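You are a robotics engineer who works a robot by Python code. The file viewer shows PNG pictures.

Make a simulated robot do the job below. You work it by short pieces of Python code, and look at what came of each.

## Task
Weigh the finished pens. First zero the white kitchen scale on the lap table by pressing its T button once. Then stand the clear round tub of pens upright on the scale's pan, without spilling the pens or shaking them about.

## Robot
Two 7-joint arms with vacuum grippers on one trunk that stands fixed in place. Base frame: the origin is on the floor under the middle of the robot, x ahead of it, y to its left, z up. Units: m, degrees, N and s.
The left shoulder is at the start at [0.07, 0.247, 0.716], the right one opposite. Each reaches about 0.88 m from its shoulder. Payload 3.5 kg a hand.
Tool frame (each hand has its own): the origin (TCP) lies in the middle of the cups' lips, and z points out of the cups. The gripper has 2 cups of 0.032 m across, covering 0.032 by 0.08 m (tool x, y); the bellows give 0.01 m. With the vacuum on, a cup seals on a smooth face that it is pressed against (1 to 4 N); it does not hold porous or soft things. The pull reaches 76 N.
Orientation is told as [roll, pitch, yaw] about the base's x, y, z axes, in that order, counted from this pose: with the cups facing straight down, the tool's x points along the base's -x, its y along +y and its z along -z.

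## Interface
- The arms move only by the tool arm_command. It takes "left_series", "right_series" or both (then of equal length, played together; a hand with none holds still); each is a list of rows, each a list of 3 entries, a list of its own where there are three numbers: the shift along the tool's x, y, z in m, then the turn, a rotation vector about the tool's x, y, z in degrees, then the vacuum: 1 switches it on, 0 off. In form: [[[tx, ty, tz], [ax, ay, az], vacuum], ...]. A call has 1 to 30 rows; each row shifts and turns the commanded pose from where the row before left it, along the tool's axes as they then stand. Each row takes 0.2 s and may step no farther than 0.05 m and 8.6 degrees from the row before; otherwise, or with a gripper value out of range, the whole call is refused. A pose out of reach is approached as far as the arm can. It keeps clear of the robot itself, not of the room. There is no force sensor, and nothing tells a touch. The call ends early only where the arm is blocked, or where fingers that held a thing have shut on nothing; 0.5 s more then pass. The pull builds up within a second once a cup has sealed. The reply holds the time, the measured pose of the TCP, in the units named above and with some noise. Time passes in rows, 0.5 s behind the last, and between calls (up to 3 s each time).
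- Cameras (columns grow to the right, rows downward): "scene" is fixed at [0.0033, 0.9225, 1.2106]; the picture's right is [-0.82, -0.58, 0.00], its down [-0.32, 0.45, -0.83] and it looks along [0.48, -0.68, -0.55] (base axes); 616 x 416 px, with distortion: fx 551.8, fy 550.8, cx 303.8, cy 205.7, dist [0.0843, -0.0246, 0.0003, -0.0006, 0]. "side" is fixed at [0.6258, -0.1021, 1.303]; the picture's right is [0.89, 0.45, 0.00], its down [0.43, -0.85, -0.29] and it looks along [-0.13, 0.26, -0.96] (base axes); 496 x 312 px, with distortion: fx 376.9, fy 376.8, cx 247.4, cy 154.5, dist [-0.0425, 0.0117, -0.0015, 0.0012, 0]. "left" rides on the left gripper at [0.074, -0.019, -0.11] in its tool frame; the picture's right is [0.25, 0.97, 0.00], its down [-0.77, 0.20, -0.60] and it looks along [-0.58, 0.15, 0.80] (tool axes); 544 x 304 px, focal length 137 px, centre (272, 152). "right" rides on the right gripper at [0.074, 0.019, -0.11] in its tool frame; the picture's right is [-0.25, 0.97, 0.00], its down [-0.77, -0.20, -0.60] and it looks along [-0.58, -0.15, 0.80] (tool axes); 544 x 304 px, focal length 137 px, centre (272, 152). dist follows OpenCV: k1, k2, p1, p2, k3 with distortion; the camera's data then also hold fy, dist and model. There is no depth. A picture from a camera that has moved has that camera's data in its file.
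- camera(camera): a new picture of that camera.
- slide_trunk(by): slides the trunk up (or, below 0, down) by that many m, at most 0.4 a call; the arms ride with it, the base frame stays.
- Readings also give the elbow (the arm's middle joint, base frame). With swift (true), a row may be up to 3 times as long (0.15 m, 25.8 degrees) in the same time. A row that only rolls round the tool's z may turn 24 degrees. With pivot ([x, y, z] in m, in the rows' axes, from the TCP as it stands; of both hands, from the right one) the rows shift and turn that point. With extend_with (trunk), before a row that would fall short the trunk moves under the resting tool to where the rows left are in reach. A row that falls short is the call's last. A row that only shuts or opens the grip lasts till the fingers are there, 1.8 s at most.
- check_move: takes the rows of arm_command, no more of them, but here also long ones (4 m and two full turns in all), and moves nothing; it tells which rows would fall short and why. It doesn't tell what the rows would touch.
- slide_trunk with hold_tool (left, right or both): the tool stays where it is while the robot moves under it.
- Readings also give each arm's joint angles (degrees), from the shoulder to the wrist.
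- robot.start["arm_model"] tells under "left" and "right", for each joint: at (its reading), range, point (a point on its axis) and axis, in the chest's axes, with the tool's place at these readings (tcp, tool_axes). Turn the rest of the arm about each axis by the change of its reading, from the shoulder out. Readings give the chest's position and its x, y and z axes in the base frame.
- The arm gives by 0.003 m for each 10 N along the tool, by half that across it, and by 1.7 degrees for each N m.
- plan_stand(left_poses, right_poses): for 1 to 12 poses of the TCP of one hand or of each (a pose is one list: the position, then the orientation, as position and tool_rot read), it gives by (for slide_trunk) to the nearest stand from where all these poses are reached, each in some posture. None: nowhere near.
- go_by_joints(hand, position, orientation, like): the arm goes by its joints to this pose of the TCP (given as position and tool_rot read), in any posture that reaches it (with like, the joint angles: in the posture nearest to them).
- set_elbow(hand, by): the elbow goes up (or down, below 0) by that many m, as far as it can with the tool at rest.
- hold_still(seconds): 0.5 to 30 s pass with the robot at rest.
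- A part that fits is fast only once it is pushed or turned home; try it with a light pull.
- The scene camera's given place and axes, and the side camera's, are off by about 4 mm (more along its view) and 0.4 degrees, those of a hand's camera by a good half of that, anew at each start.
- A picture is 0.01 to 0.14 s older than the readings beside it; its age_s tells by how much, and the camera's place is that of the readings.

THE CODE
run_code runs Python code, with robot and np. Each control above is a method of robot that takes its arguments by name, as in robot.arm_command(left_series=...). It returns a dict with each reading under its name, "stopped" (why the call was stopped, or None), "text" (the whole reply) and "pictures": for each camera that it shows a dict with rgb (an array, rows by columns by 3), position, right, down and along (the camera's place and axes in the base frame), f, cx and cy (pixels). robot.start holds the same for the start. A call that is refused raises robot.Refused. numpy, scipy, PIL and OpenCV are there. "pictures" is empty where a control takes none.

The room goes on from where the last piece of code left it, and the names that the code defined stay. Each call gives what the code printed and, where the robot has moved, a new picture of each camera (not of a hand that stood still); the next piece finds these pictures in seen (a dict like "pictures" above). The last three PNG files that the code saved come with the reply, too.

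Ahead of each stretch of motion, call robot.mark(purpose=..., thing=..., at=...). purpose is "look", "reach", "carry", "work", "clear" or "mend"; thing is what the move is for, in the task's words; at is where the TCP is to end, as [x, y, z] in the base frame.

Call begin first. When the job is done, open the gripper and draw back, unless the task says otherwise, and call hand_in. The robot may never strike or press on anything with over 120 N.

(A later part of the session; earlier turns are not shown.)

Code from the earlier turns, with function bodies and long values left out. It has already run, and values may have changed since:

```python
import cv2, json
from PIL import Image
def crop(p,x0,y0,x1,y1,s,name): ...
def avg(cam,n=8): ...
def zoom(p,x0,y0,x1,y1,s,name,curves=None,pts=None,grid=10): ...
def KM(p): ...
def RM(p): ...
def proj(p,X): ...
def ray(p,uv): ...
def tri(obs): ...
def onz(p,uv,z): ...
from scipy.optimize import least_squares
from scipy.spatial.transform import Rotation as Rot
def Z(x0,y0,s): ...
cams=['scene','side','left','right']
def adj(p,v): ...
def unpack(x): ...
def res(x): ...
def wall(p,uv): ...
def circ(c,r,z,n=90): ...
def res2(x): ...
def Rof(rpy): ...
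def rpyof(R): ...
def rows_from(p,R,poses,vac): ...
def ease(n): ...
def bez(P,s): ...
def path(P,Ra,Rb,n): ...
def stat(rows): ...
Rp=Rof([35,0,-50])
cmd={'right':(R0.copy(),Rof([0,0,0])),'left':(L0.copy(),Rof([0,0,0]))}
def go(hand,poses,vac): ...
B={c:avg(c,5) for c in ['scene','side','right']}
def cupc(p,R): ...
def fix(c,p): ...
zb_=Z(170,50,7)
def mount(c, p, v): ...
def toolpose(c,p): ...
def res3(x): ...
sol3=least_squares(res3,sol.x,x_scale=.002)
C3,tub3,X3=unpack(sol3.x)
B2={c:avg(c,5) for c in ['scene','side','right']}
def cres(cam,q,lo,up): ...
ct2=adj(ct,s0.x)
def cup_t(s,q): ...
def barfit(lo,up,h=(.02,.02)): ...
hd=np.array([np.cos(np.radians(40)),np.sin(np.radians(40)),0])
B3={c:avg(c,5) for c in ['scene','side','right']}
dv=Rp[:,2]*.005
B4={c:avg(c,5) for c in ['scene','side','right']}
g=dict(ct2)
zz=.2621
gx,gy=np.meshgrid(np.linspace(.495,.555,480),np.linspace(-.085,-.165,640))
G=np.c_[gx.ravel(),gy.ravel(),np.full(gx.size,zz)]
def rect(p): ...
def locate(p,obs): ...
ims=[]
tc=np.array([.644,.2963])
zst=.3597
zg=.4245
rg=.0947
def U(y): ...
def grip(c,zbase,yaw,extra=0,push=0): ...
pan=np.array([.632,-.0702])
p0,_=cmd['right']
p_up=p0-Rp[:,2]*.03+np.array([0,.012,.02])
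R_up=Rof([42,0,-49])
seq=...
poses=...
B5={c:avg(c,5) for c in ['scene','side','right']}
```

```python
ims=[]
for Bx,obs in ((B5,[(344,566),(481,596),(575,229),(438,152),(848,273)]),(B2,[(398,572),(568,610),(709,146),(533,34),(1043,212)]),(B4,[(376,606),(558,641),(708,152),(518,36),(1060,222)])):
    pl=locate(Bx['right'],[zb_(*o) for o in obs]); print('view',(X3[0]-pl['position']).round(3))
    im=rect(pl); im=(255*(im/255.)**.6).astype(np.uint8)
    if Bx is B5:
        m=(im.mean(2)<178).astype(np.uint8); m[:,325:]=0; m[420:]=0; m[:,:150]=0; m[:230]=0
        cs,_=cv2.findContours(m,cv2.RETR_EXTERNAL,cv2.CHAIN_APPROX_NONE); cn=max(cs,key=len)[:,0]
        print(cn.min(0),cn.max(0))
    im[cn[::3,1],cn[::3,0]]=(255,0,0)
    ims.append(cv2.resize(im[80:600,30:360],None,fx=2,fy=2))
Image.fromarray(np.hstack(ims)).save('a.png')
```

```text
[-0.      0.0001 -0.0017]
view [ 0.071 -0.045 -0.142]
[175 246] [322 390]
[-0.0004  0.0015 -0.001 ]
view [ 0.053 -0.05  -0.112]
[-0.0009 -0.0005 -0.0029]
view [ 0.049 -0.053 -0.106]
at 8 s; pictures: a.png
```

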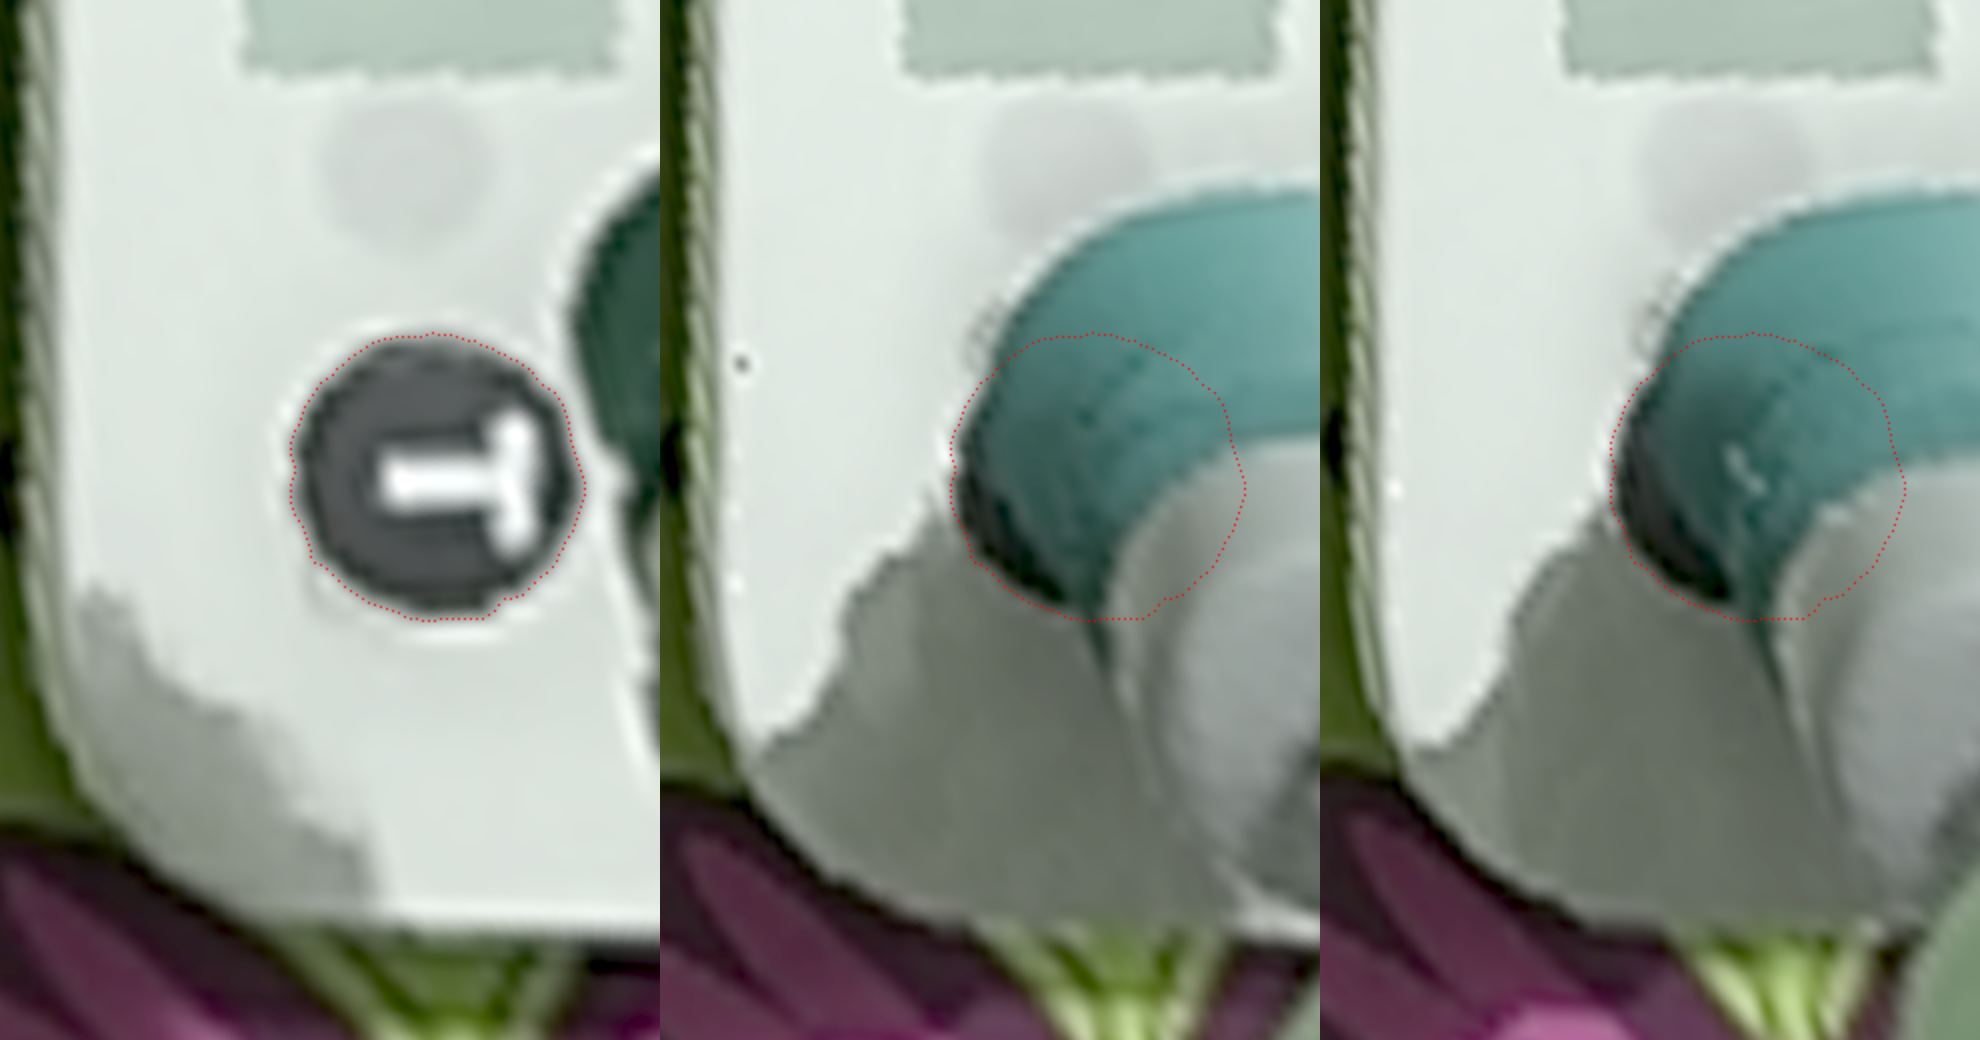

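```python
pg,Rg=grip(tc,zst,50,0,-.02)
p0,Ra=cmd['right']
poses=path([p0,[.535,-.06,.43],pg-U(50)*.09+[0,0,.008],pg],Ra,Rg,14)
print(np.array([p for p,_ in poses]).round(3))
robot.mark(purpose='reach',thing='clear round tub of pens',at=pg.tolist())
r=go('right',poses,0)
D={c:avg(c,5) for c in cams}
def fx(c,p):
    v=sol3.x[6*cams.index(c):6*cams.index(c)+6]
    return mount(c,p,v) if c in('left','right') else adj(p,v)
tubc=[circ(tub3,tub3[3],tub3[2]),circ(tub3,tub3[5],tub3[4])]
cv=tubc+cupc(*cmd['right'])
zoom(fx('right',D['right']),150,0,420,220,4,'a.png',cv,grid=20)
zoom(fx('side',D['side']),230,70,390,220,7,'b.png',cv)
zoom(fx('scene',D['scene']),160,200,400,350,5,'c.png',cv)
```

```text
[[ 0.546 -0.097  0.32 ]
 [ 0.545 -0.092  0.332]
 [ 0.543 -0.081  0.349]
 [ 0.54  -0.062  0.369]
 [ 0.536 -0.034  0.388]
 [ 0.533  0.002  0.404]
 [ 0.532  0.044  0.416]
 [ 0.534  0.086  0.423]
 [ 0.538  0.125  0.426]
 [ 0.546  0.158  0.427]
 [ 0.554  0.182  0.427]
 [ 0.562  0.197  0.426]
 [ 0.568  0.206  0.425]
 [ 0.57   0.208  0.424]]
(np.float64(0.04304788416201712), np.float64(6.040902798460854)) None
time_s: 11.6
left_position: [0.5947, 0.2272, 0.6687]
left_tool_rot: [0.1, 0.0, 0.0]
left_joint angles: [146.5, -0.3, 3.4, 88.1, 3.0, -58.4, 0.4]
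left_elbow: [0.2916, 0.2406, 0.9977]
right_position: [0.569, 0.2095, 0.4241]
right_tool_rot: [95.4, 0.0, -40.0]
right_joint angles: [64.3, -3.3, 54.7, 68.7, -51.6, 23.5, -16.6]
right_elbow: [0.3796, -0.2013, 0.5463]
right joints allow a turn about the tool's z of: [250.0, -190.0]
trunk travel left (down, up): [-0.212, 0.628]
chest position: [0.0003, 0.0003, 0.7267]
chest axes: [[1.0, 0.0, -0.0002], [0.0, 1.0, -0.0001], [0.0002, 0.0001, 1.0]]
aim [0.5703 0.2084 0.4245] [ 95.6   0.  -40. ]
at 12 s; pictures: scene, right, side, a.png, b.png, c.png
```

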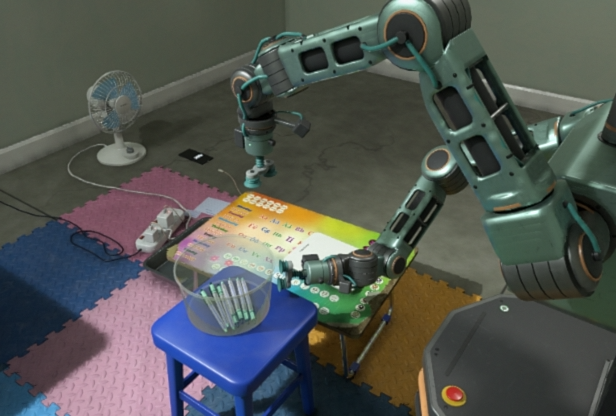

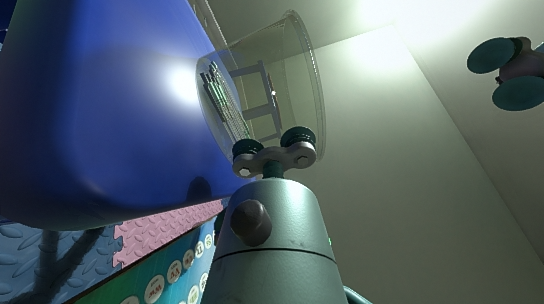

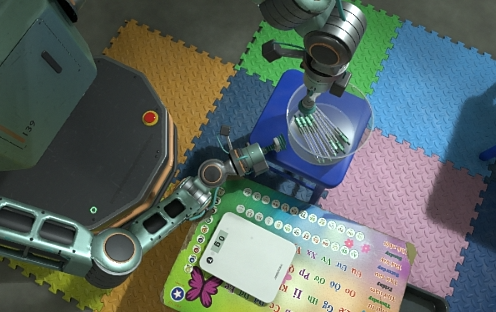

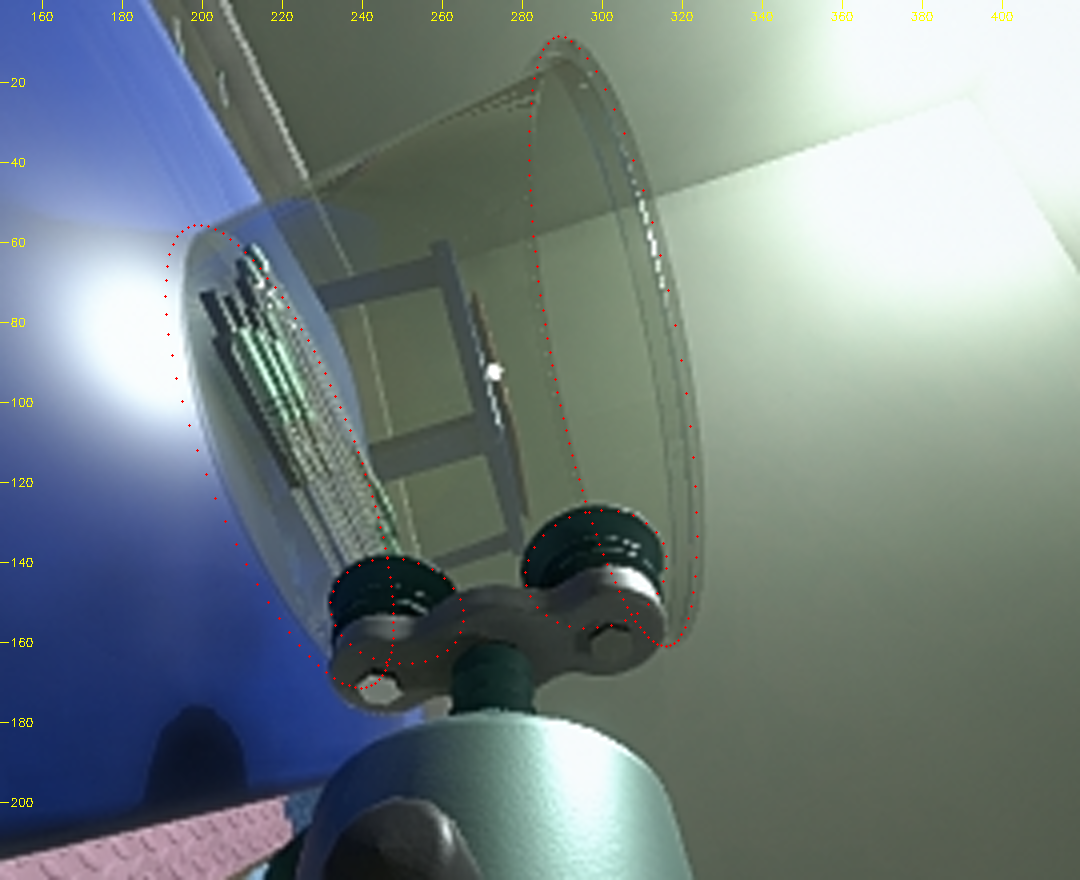

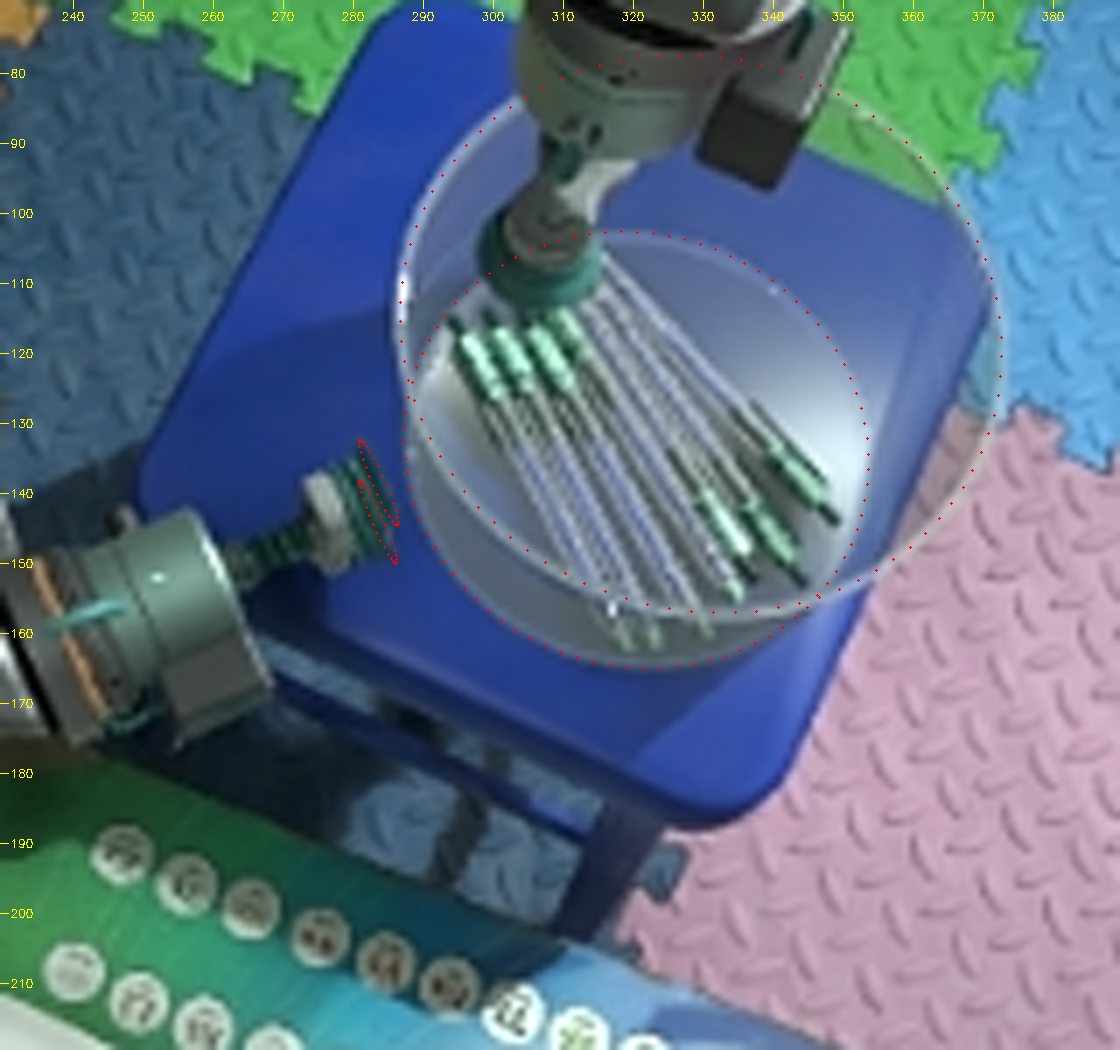

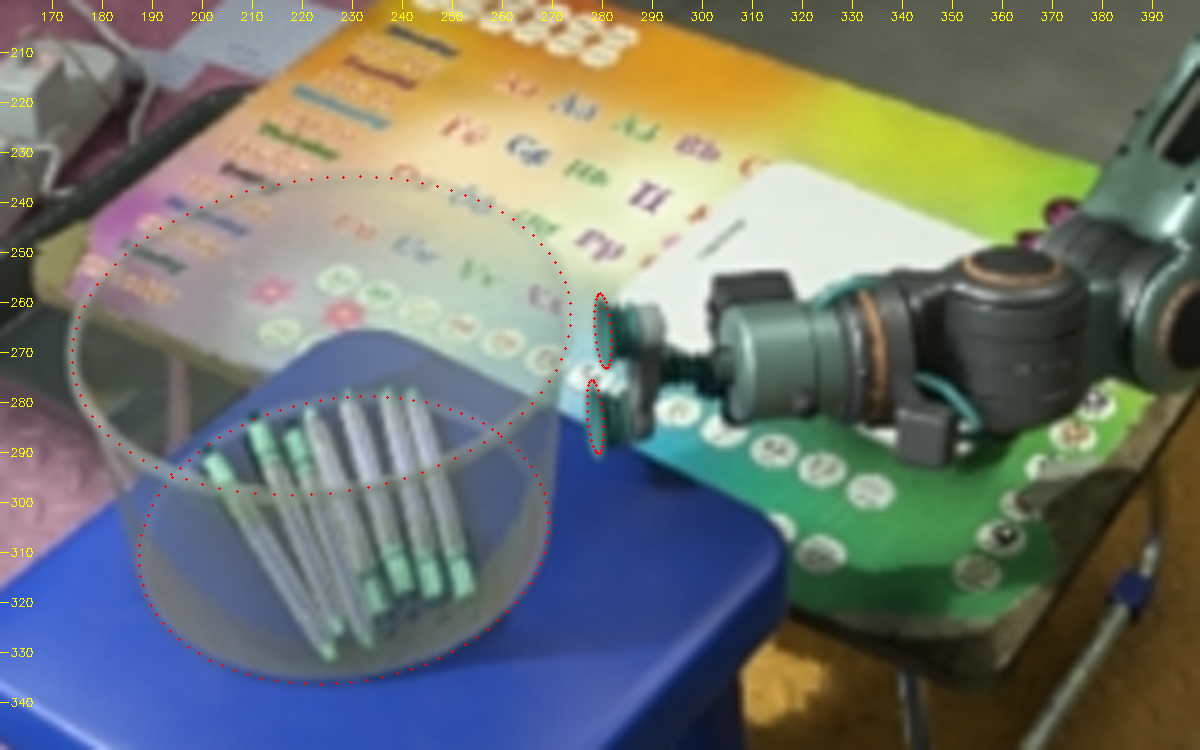

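```python
ds=[-.014,-.007,-.003,0,.002,.004,.004,.004,.004]
poses=[grip(tc,zst,50,0,d) for d in ds]
robot.mark(purpose='reach',thing='clear round tub of pens',at=poses[-1][0].tolist())
r=go('right',poses,1)
def look(extra=[],n=5):
    D={c:avg(c,n) for c in cams}
    cv=tubc+cupc(*cmd['right'])+extra
    zoom(fx('right',D['right']),170,0,350,200,5,'a.png',cv,grid=20)
    zoom(fx('side',D['side']),230,70,390,220,7,'b.png',cv)
    zoom(fx('scene',D['scene']),160,200,340,350,7,'c.png',cv)
    return D
D2=look()
```

```text
(np.float64(0.0070000000000000305), np.float64(1.938328340576353e-14)) None
time_s: 13.5
left_position: [0.5946, 0.227, 0.6689]
left_tool_rot: [0.1, 0.0, 0.0]
left_joint angles: [146.5, -0.3, 3.4, 88.1, 3.0, -58.4, 0.4]
left_elbow: [0.2916, 0.2406, 0.9977]
right_position: [0.584, 0.2274, 0.4246]
right_tool_rot: [95.5, 0.3, -40.1]
right_joint angles: [63.6, -6.4, 56.1, 62.4, -48.7, 21.9, -13.1]
right_elbow: [0.382, -0.1796, 0.5444]
right joints allow a turn about the tool's z of: [220.0, -190.0]
trunk travel left (down, up): [-0.212, 0.628]
chest position: [0.0002, 0.0001, 0.7267]
chest axes: [[1.0, 0.0, 0.0], [0.0, 1.0, 0.0002], [0.0, -0.0002, 1.0]]
aim [0.5857 0.2268 0.4245] [ 95.6   0.  -40. ]
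at 14 s; pictures: scene, right, side, a.png, b.png, c.png
```

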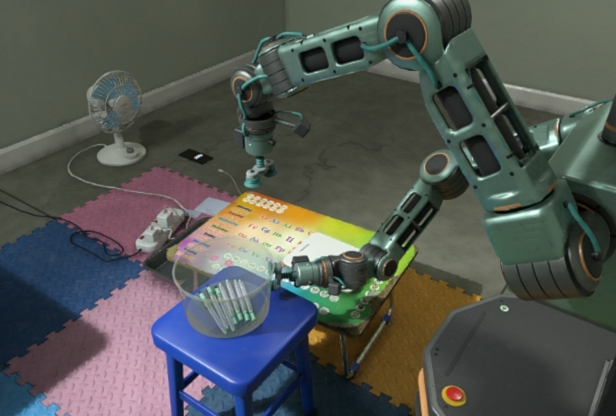

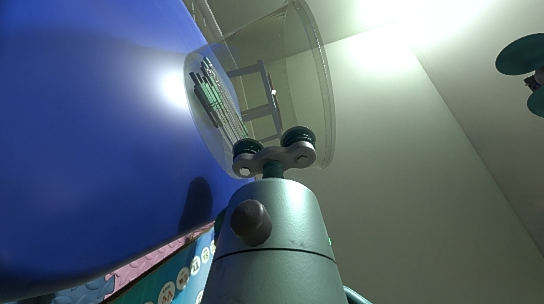

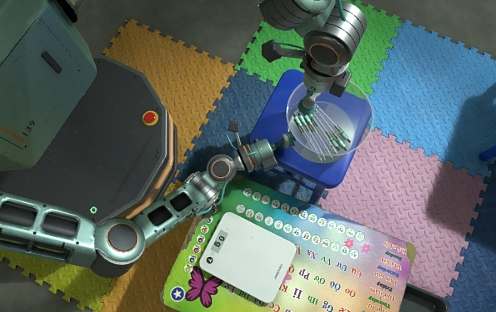

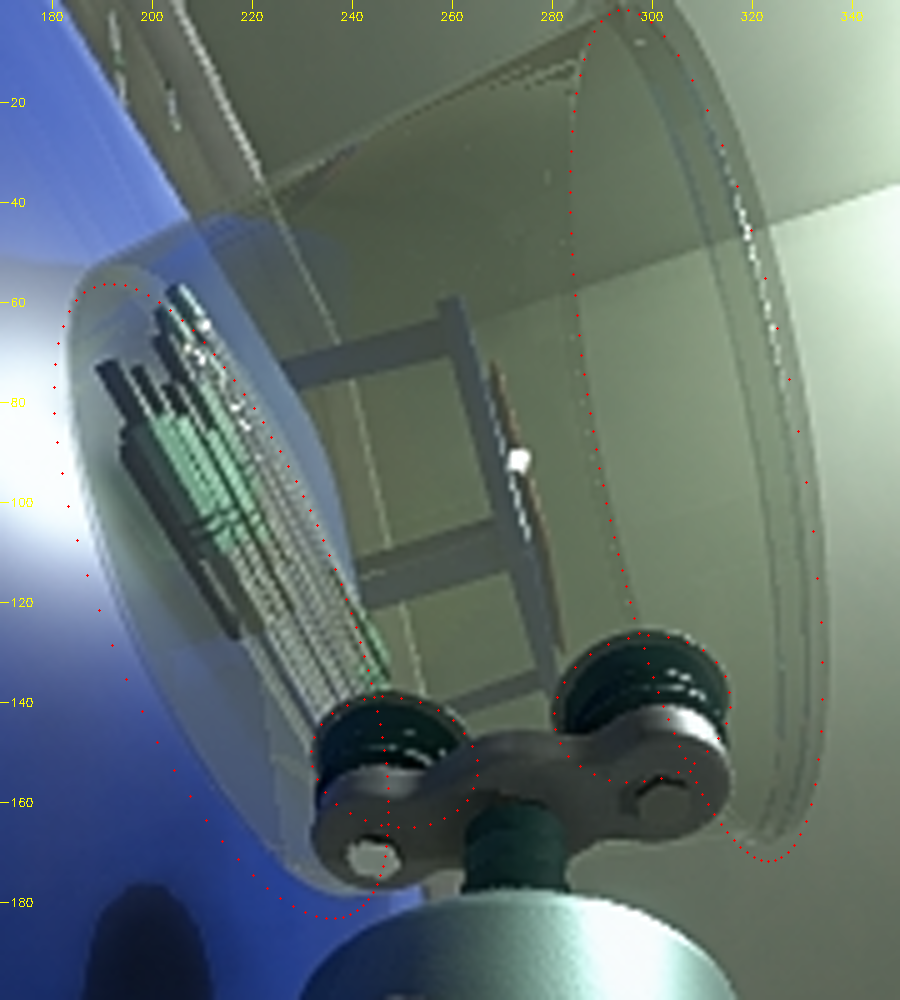

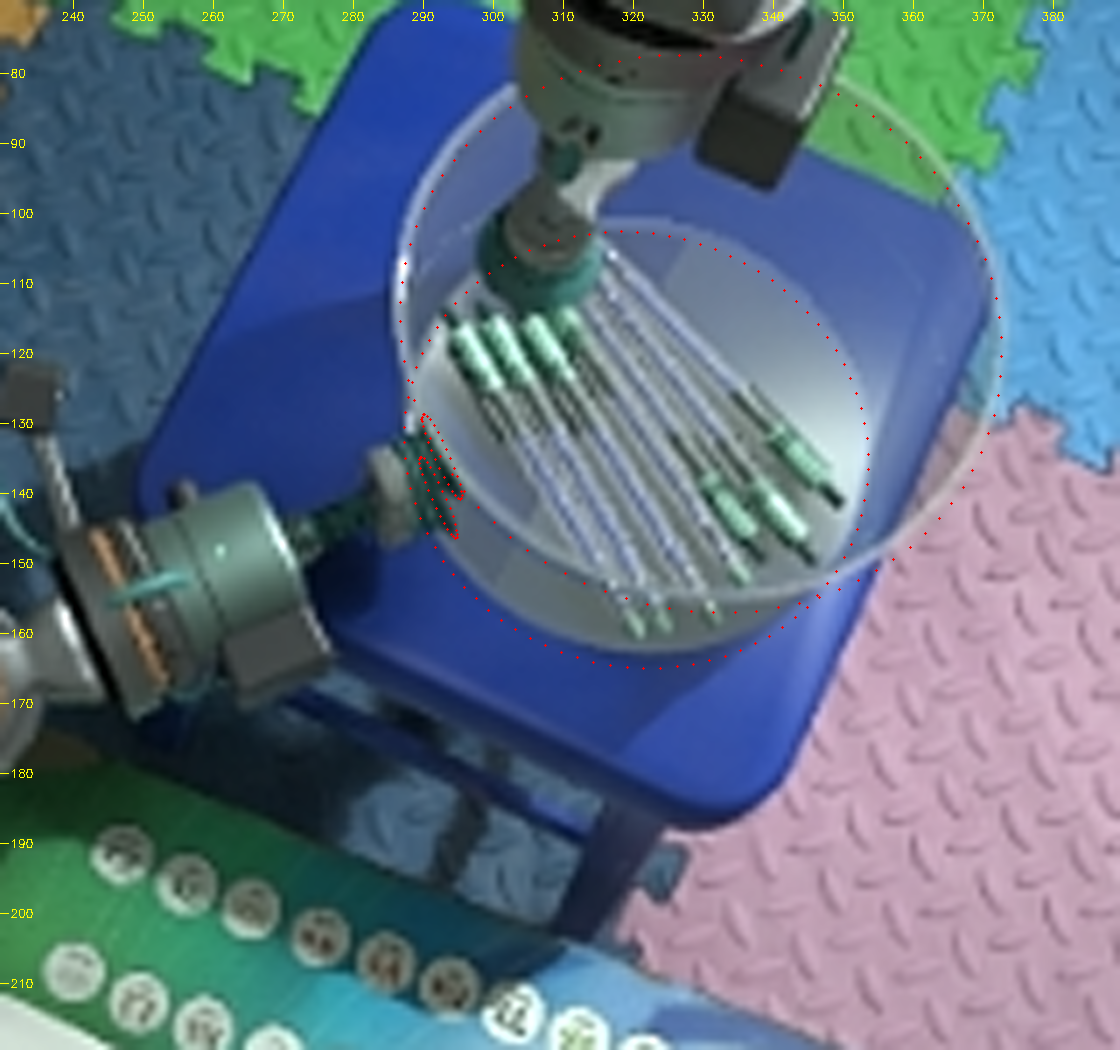

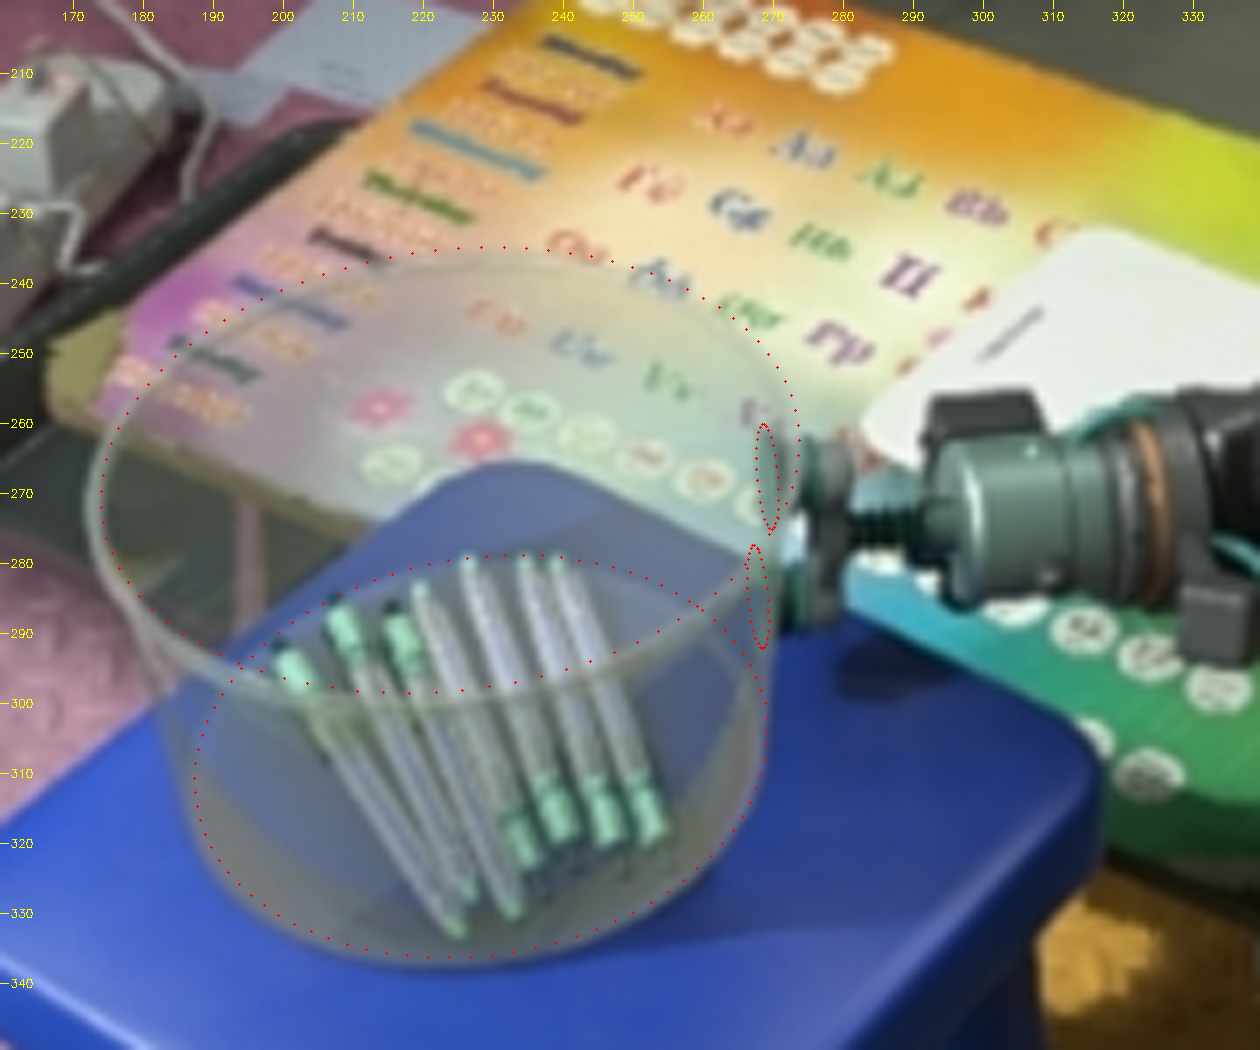

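```python
p0,Rg=cmd['right']
robot.mark(purpose='carry',thing='clear round tub of pens',at=(p0+[0,0,.006]).tolist())
r=go('right',[(p0+[0,0,d],Rg) for d in (.001,.003,.005,.006)],1)
tc2=np.array([.6417,.3020])
tubc=[circ(tc2,tub3[3],tub3[2]),circ(tc2,tub3[5],tub3[4]+.002)]
D3=look()
```

```text
(np.float64(0.002000000000000002), np.float64(0.0)) None
time_s: 14.7
left_position: [0.5948, 0.2271, 0.6687]
left_tool_rot: [0.1, 0.0, 0.0]
left_joint angles: [146.5, -0.3, 3.4, 88.1, 3.0, -58.4, 0.4]
left_elbow: [0.2916, 0.2406, 0.9977]
right_position: [0.5834, 0.228, 0.4301]
right_tool_rot: [95.3, -0.1, -40.2]
right_joint angles: [64.5, -6.1, 56.2, 63.6, -48.1, 22.7, -13.4]
right_elbow: [0.3801, -0.1856, 0.5515]
right joints allow a turn about the tool's z of: [220.0, -190.0]
trunk travel left (down, up): [-0.212, 0.628]
chest position: [0.0004, 0.0002, 0.7267]
chest axes: [[1.0, 0.0, -0.0002], [0.0, 1.0, 0.0], [0.0002, 0.0, 1.0]]
aim [0.5857 0.2268 0.4305] [ 95.6   0.  -40. ]
at 15 s; pictures: scene, right, side, a.png, b.png, c.png
```

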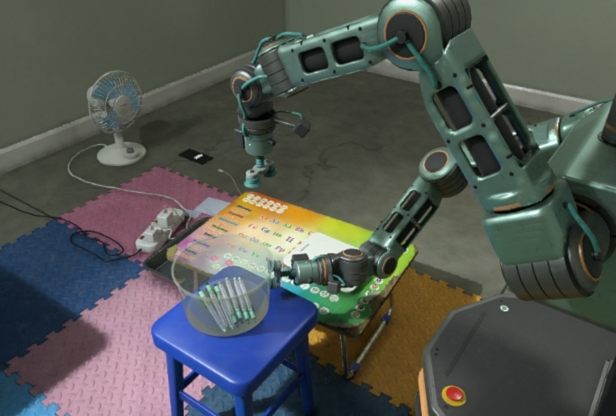

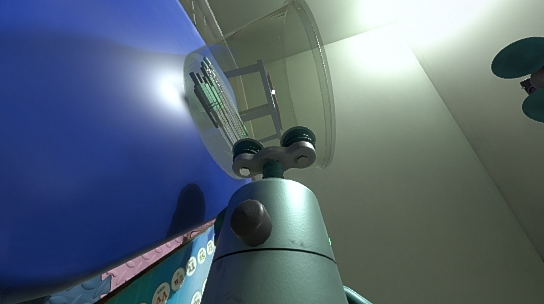

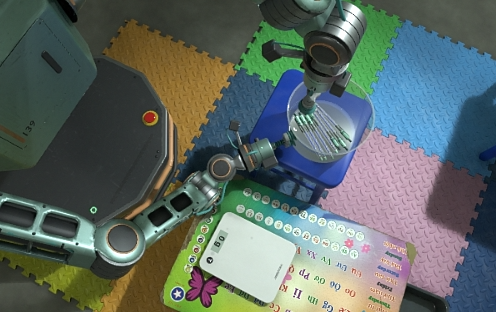

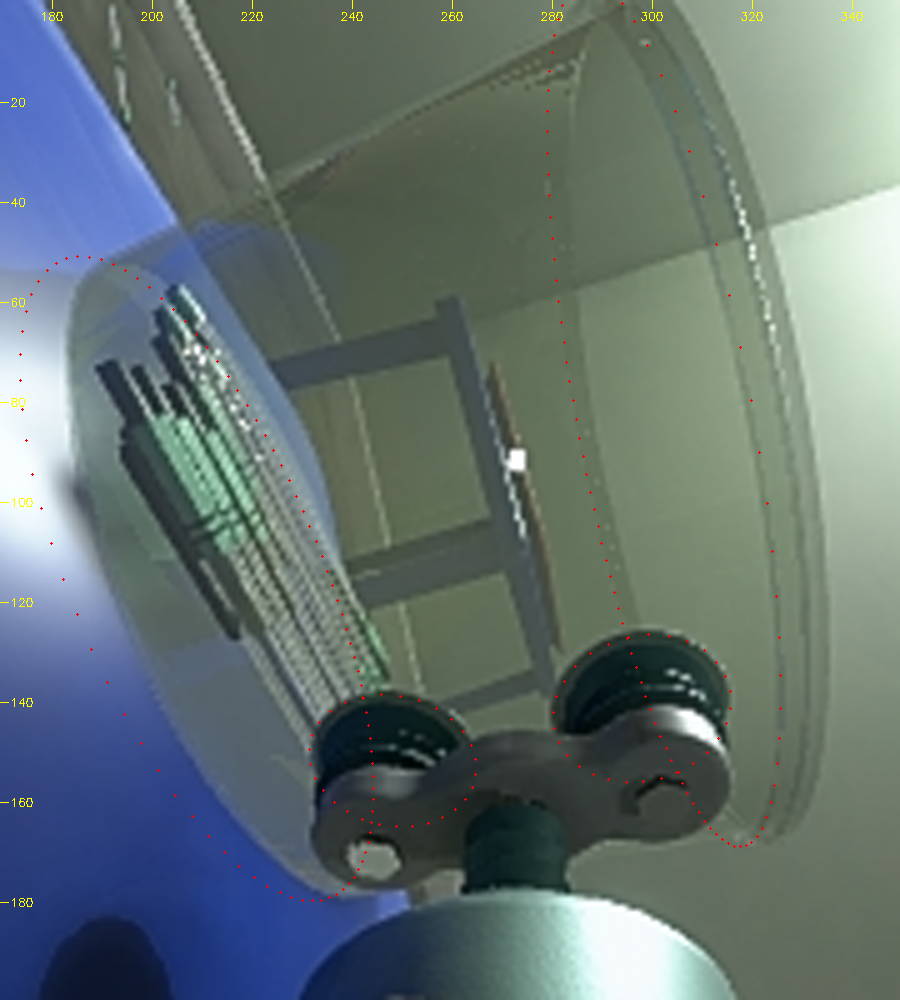

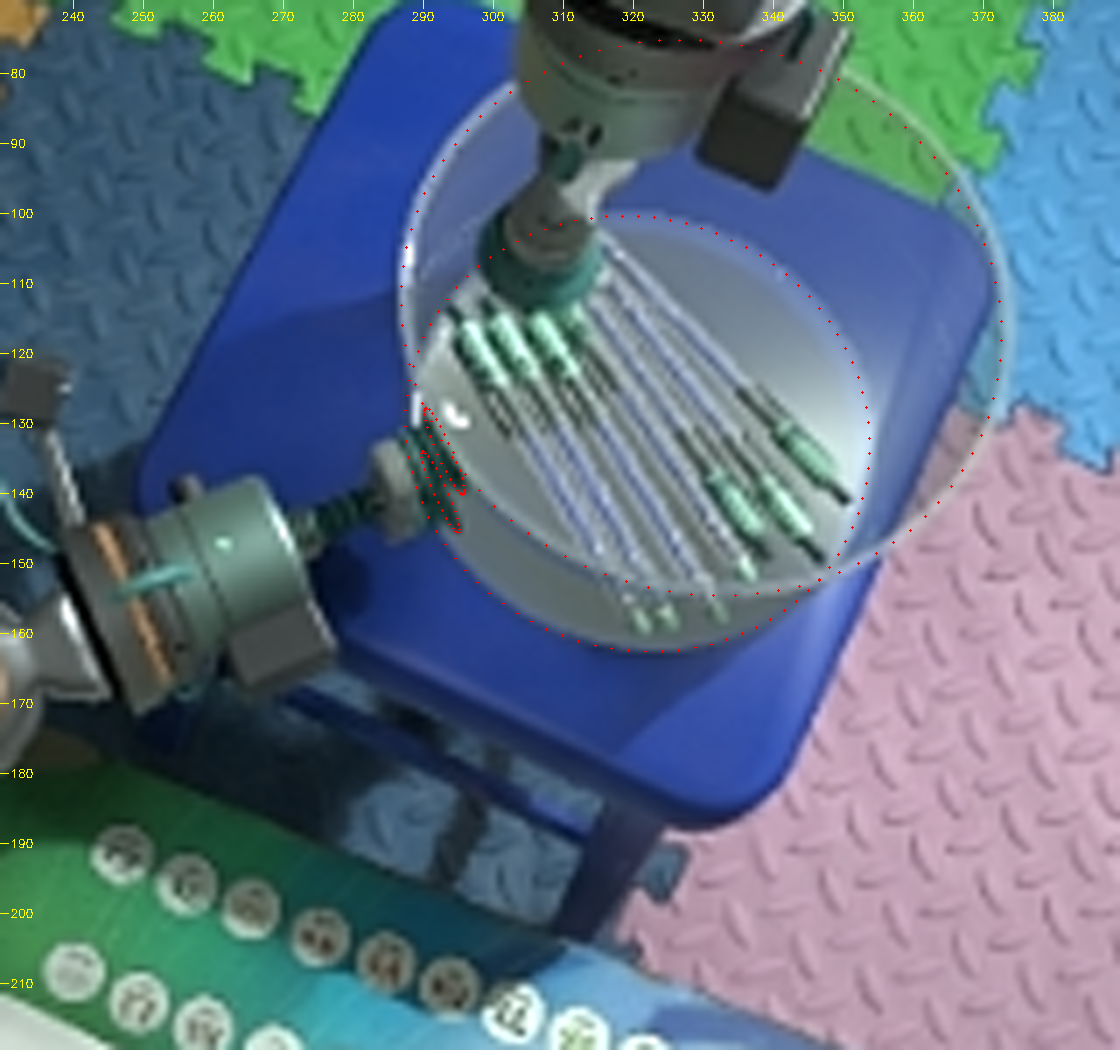

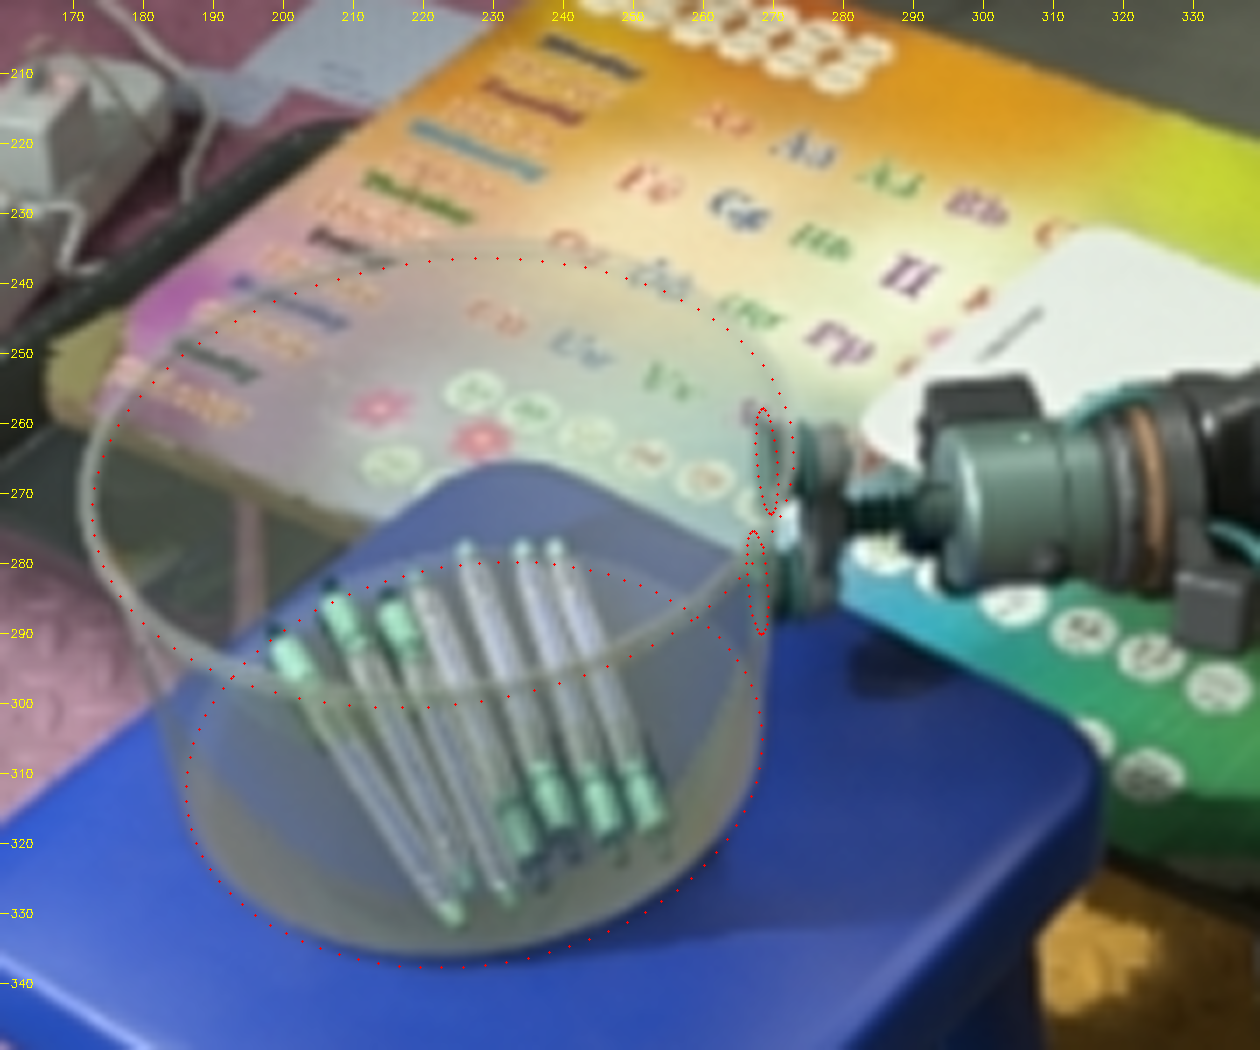

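```python
p0,Rg=cmd['right']
off=np.r_[tc2-p0[:2],-(.4245-.3625)]   # TCP -> middle of tub's base
b0=p0+off
pan=np.array([.627,-.070]); b1=np.r_[pan,.2615+.012]
Pc=[b0,b0+[0,0,.06],b0*.65+np.r_[pan,b0[2]]*.35+[0,0,.02],np.r_[pan+[0,.02],b0[2]+.07],np.r_[pan,b0[2]+.02],b1]
ss=np.linspace(0,1,500); Q=np.array([bez(Pc,s) for s in ss]); al=np.r_[0,np.cumsum(np.linalg.norm(np.diff(Q,axis=0),axis=1))]
carry=[]
for e in ease(28):
    b=bez(Pc,np.interp(e*al[-1],al,ss)); fr=(b[1]-b0[1])/(b1[1]-b0[1]); dy=-20*fr
    Rz_=Rot.from_euler('z',dy,degrees=True).as_matrix()
    carry.append((b-Rz_@off,Rof([95.6+.2*min(1,e*10),0,-40+dy]))); print(b.round(3),carry[-1][0].round(3),round(dy,1))
print(robot.check_move(right_series=rows_from(*cmd['right'],carry,1))['text'])
```

```text
[0.642 0.302 0.37 ] [0.586 0.227 0.432] -0.0
[0.642 0.301 0.374] [0.586 0.226 0.436] -0.0
[0.642 0.299 0.381] [0.585 0.224 0.443] -0.2
[0.641 0.292 0.389] [0.585 0.217 0.451] -0.5
[0.641 0.281 0.394] [0.583 0.207 0.456] -1.1
[0.64  0.266 0.399] [0.582 0.193 0.461] -1.9
[0.64  0.249 0.402] [0.58  0.176 0.464] -2.9
[0.639 0.229 0.404] [0.578 0.158 0.466] -3.9
[0.638 0.207 0.406] [0.575 0.138 0.468] -5.1
[0.637 0.184 0.407] [0.573 0.116 0.469] -6.3
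[0.636 0.16  0.407] [0.57  0.093 0.469] -7.6
[0.635 0.134 0.408] [0.568 0.069 0.47 ] -9.0
[0.634 0.108 0.407] [0.565 0.045 0.469] -10.4
[0.633 0.082 0.406] [0.563 0.02  0.468] -11.8
[0.632 0.056 0.404] [ 0.56  -0.005  0.466] -13.2
[0.631 0.03  0.401] [ 0.557 -0.029  0.463] -14.6
[0.63  0.005 0.395] [ 0.555 -0.052  0.457] -16.0
[ 0.629 -0.018  0.387] [ 0.553 -0.073  0.449] -17.2
[ 0.628 -0.038  0.375] [ 0.551 -0.092  0.437] -18.3
[ 0.628 -0.053  0.359] [ 0.55  -0.105  0.421] -19.1
[ 0.627 -0.062  0.342] [ 0.549 -0.114  0.404] -19.5
[ 0.627 -0.066  0.325] [ 0.549 -0.118  0.387] -19.8
[ 0.627 -0.069  0.31 ] [ 0.549 -0.12   0.372] -19.9
[ 0.627 -0.069  0.297] [ 0.549 -0.121  0.359] -20.0
[ 0.627 -0.07   0.287] [ 0.549 -0.121  0.349] -20.0
[ 0.627 -0.07   0.279] [ 0.549 -0.121  0.341] -20.0
[ 0.627 -0.07   0.275] [ 0.549 -0.121  0.337] -20.0
[ 0.627 -0.07   0.274] [ 0.549 -0.121  0.336] -20.0
every row is in reach
at 15 s; pictures: scene, side
```

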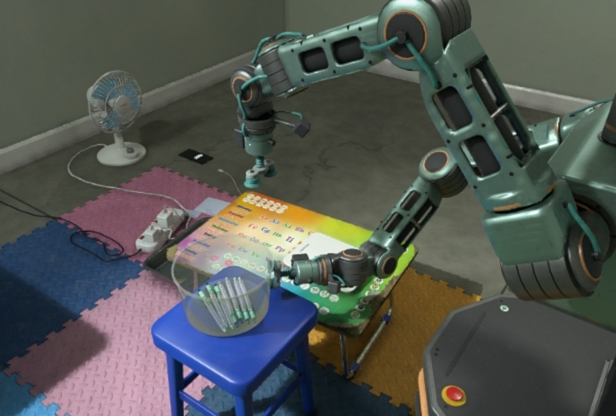

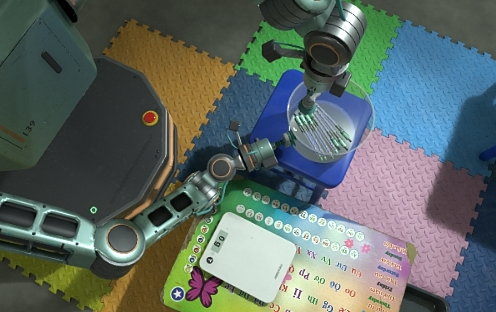

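```python
robot.mark(purpose='carry',thing='clear round tub of pens',at=carry[-1][0].tolist())
r=go('right',carry,1)
def look2(zb,n=5):
    D={c:avg(c,n) for c in cams}
    cv=[circ(pan,tub3[3],zb+.1153),circ(pan,tub3[5],zb)]
    zoom(fx('right',D['right']),110,0,350,220,5,'a.png',cv,grid=20)
    zoom(fx('side',D['side']),150,190,320,312,7,'b.png',cv)
    zoom(fx('scene',D['scene']),260,170,470,310,6,'c.png',cv)
    return D
E=look2(b1[2])
```

```text
(np.float64(0.0248367606821148), np.float64(1.4189403096001054)) None
time_s: 20.6
left_position: [0.5948, 0.227, 0.6687]
left_tool_rot: [0.1, 0.0, 0.0]
left_joint angles: [146.5, -0.3, 3.4, 88.1, 3.0, -58.5, 0.4]
left_elbow: [0.2916, 0.2406, 0.9977]
right_position: [0.5474, -0.1218, 0.335]
right_tool_rot: [95.9, 0.1, -60.0]
right_joint angles: [48.9, 32.3, 57.1, 85.1, -73.3, 11.7, -31.8]
right_elbow: [0.2965, -0.4154, 0.4984]
right joints allow a turn about the tool's z of: [220.0, -140.0]
trunk travel left (down, up): [-0.212, 0.628]
chest position: [0.0004, 0.0001, 0.7265]
chest axes: [[1.0, 0.0, -0.0002], [0.0, 1.0, 0.0002], [0.0002, -0.0002, 1.0]]
aim [ 0.5487 -0.1215  0.3355] [ 95.8   0.  -60. ]
at 21 s; pictures: scene, right, side, a.png, b.png, c.png
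```

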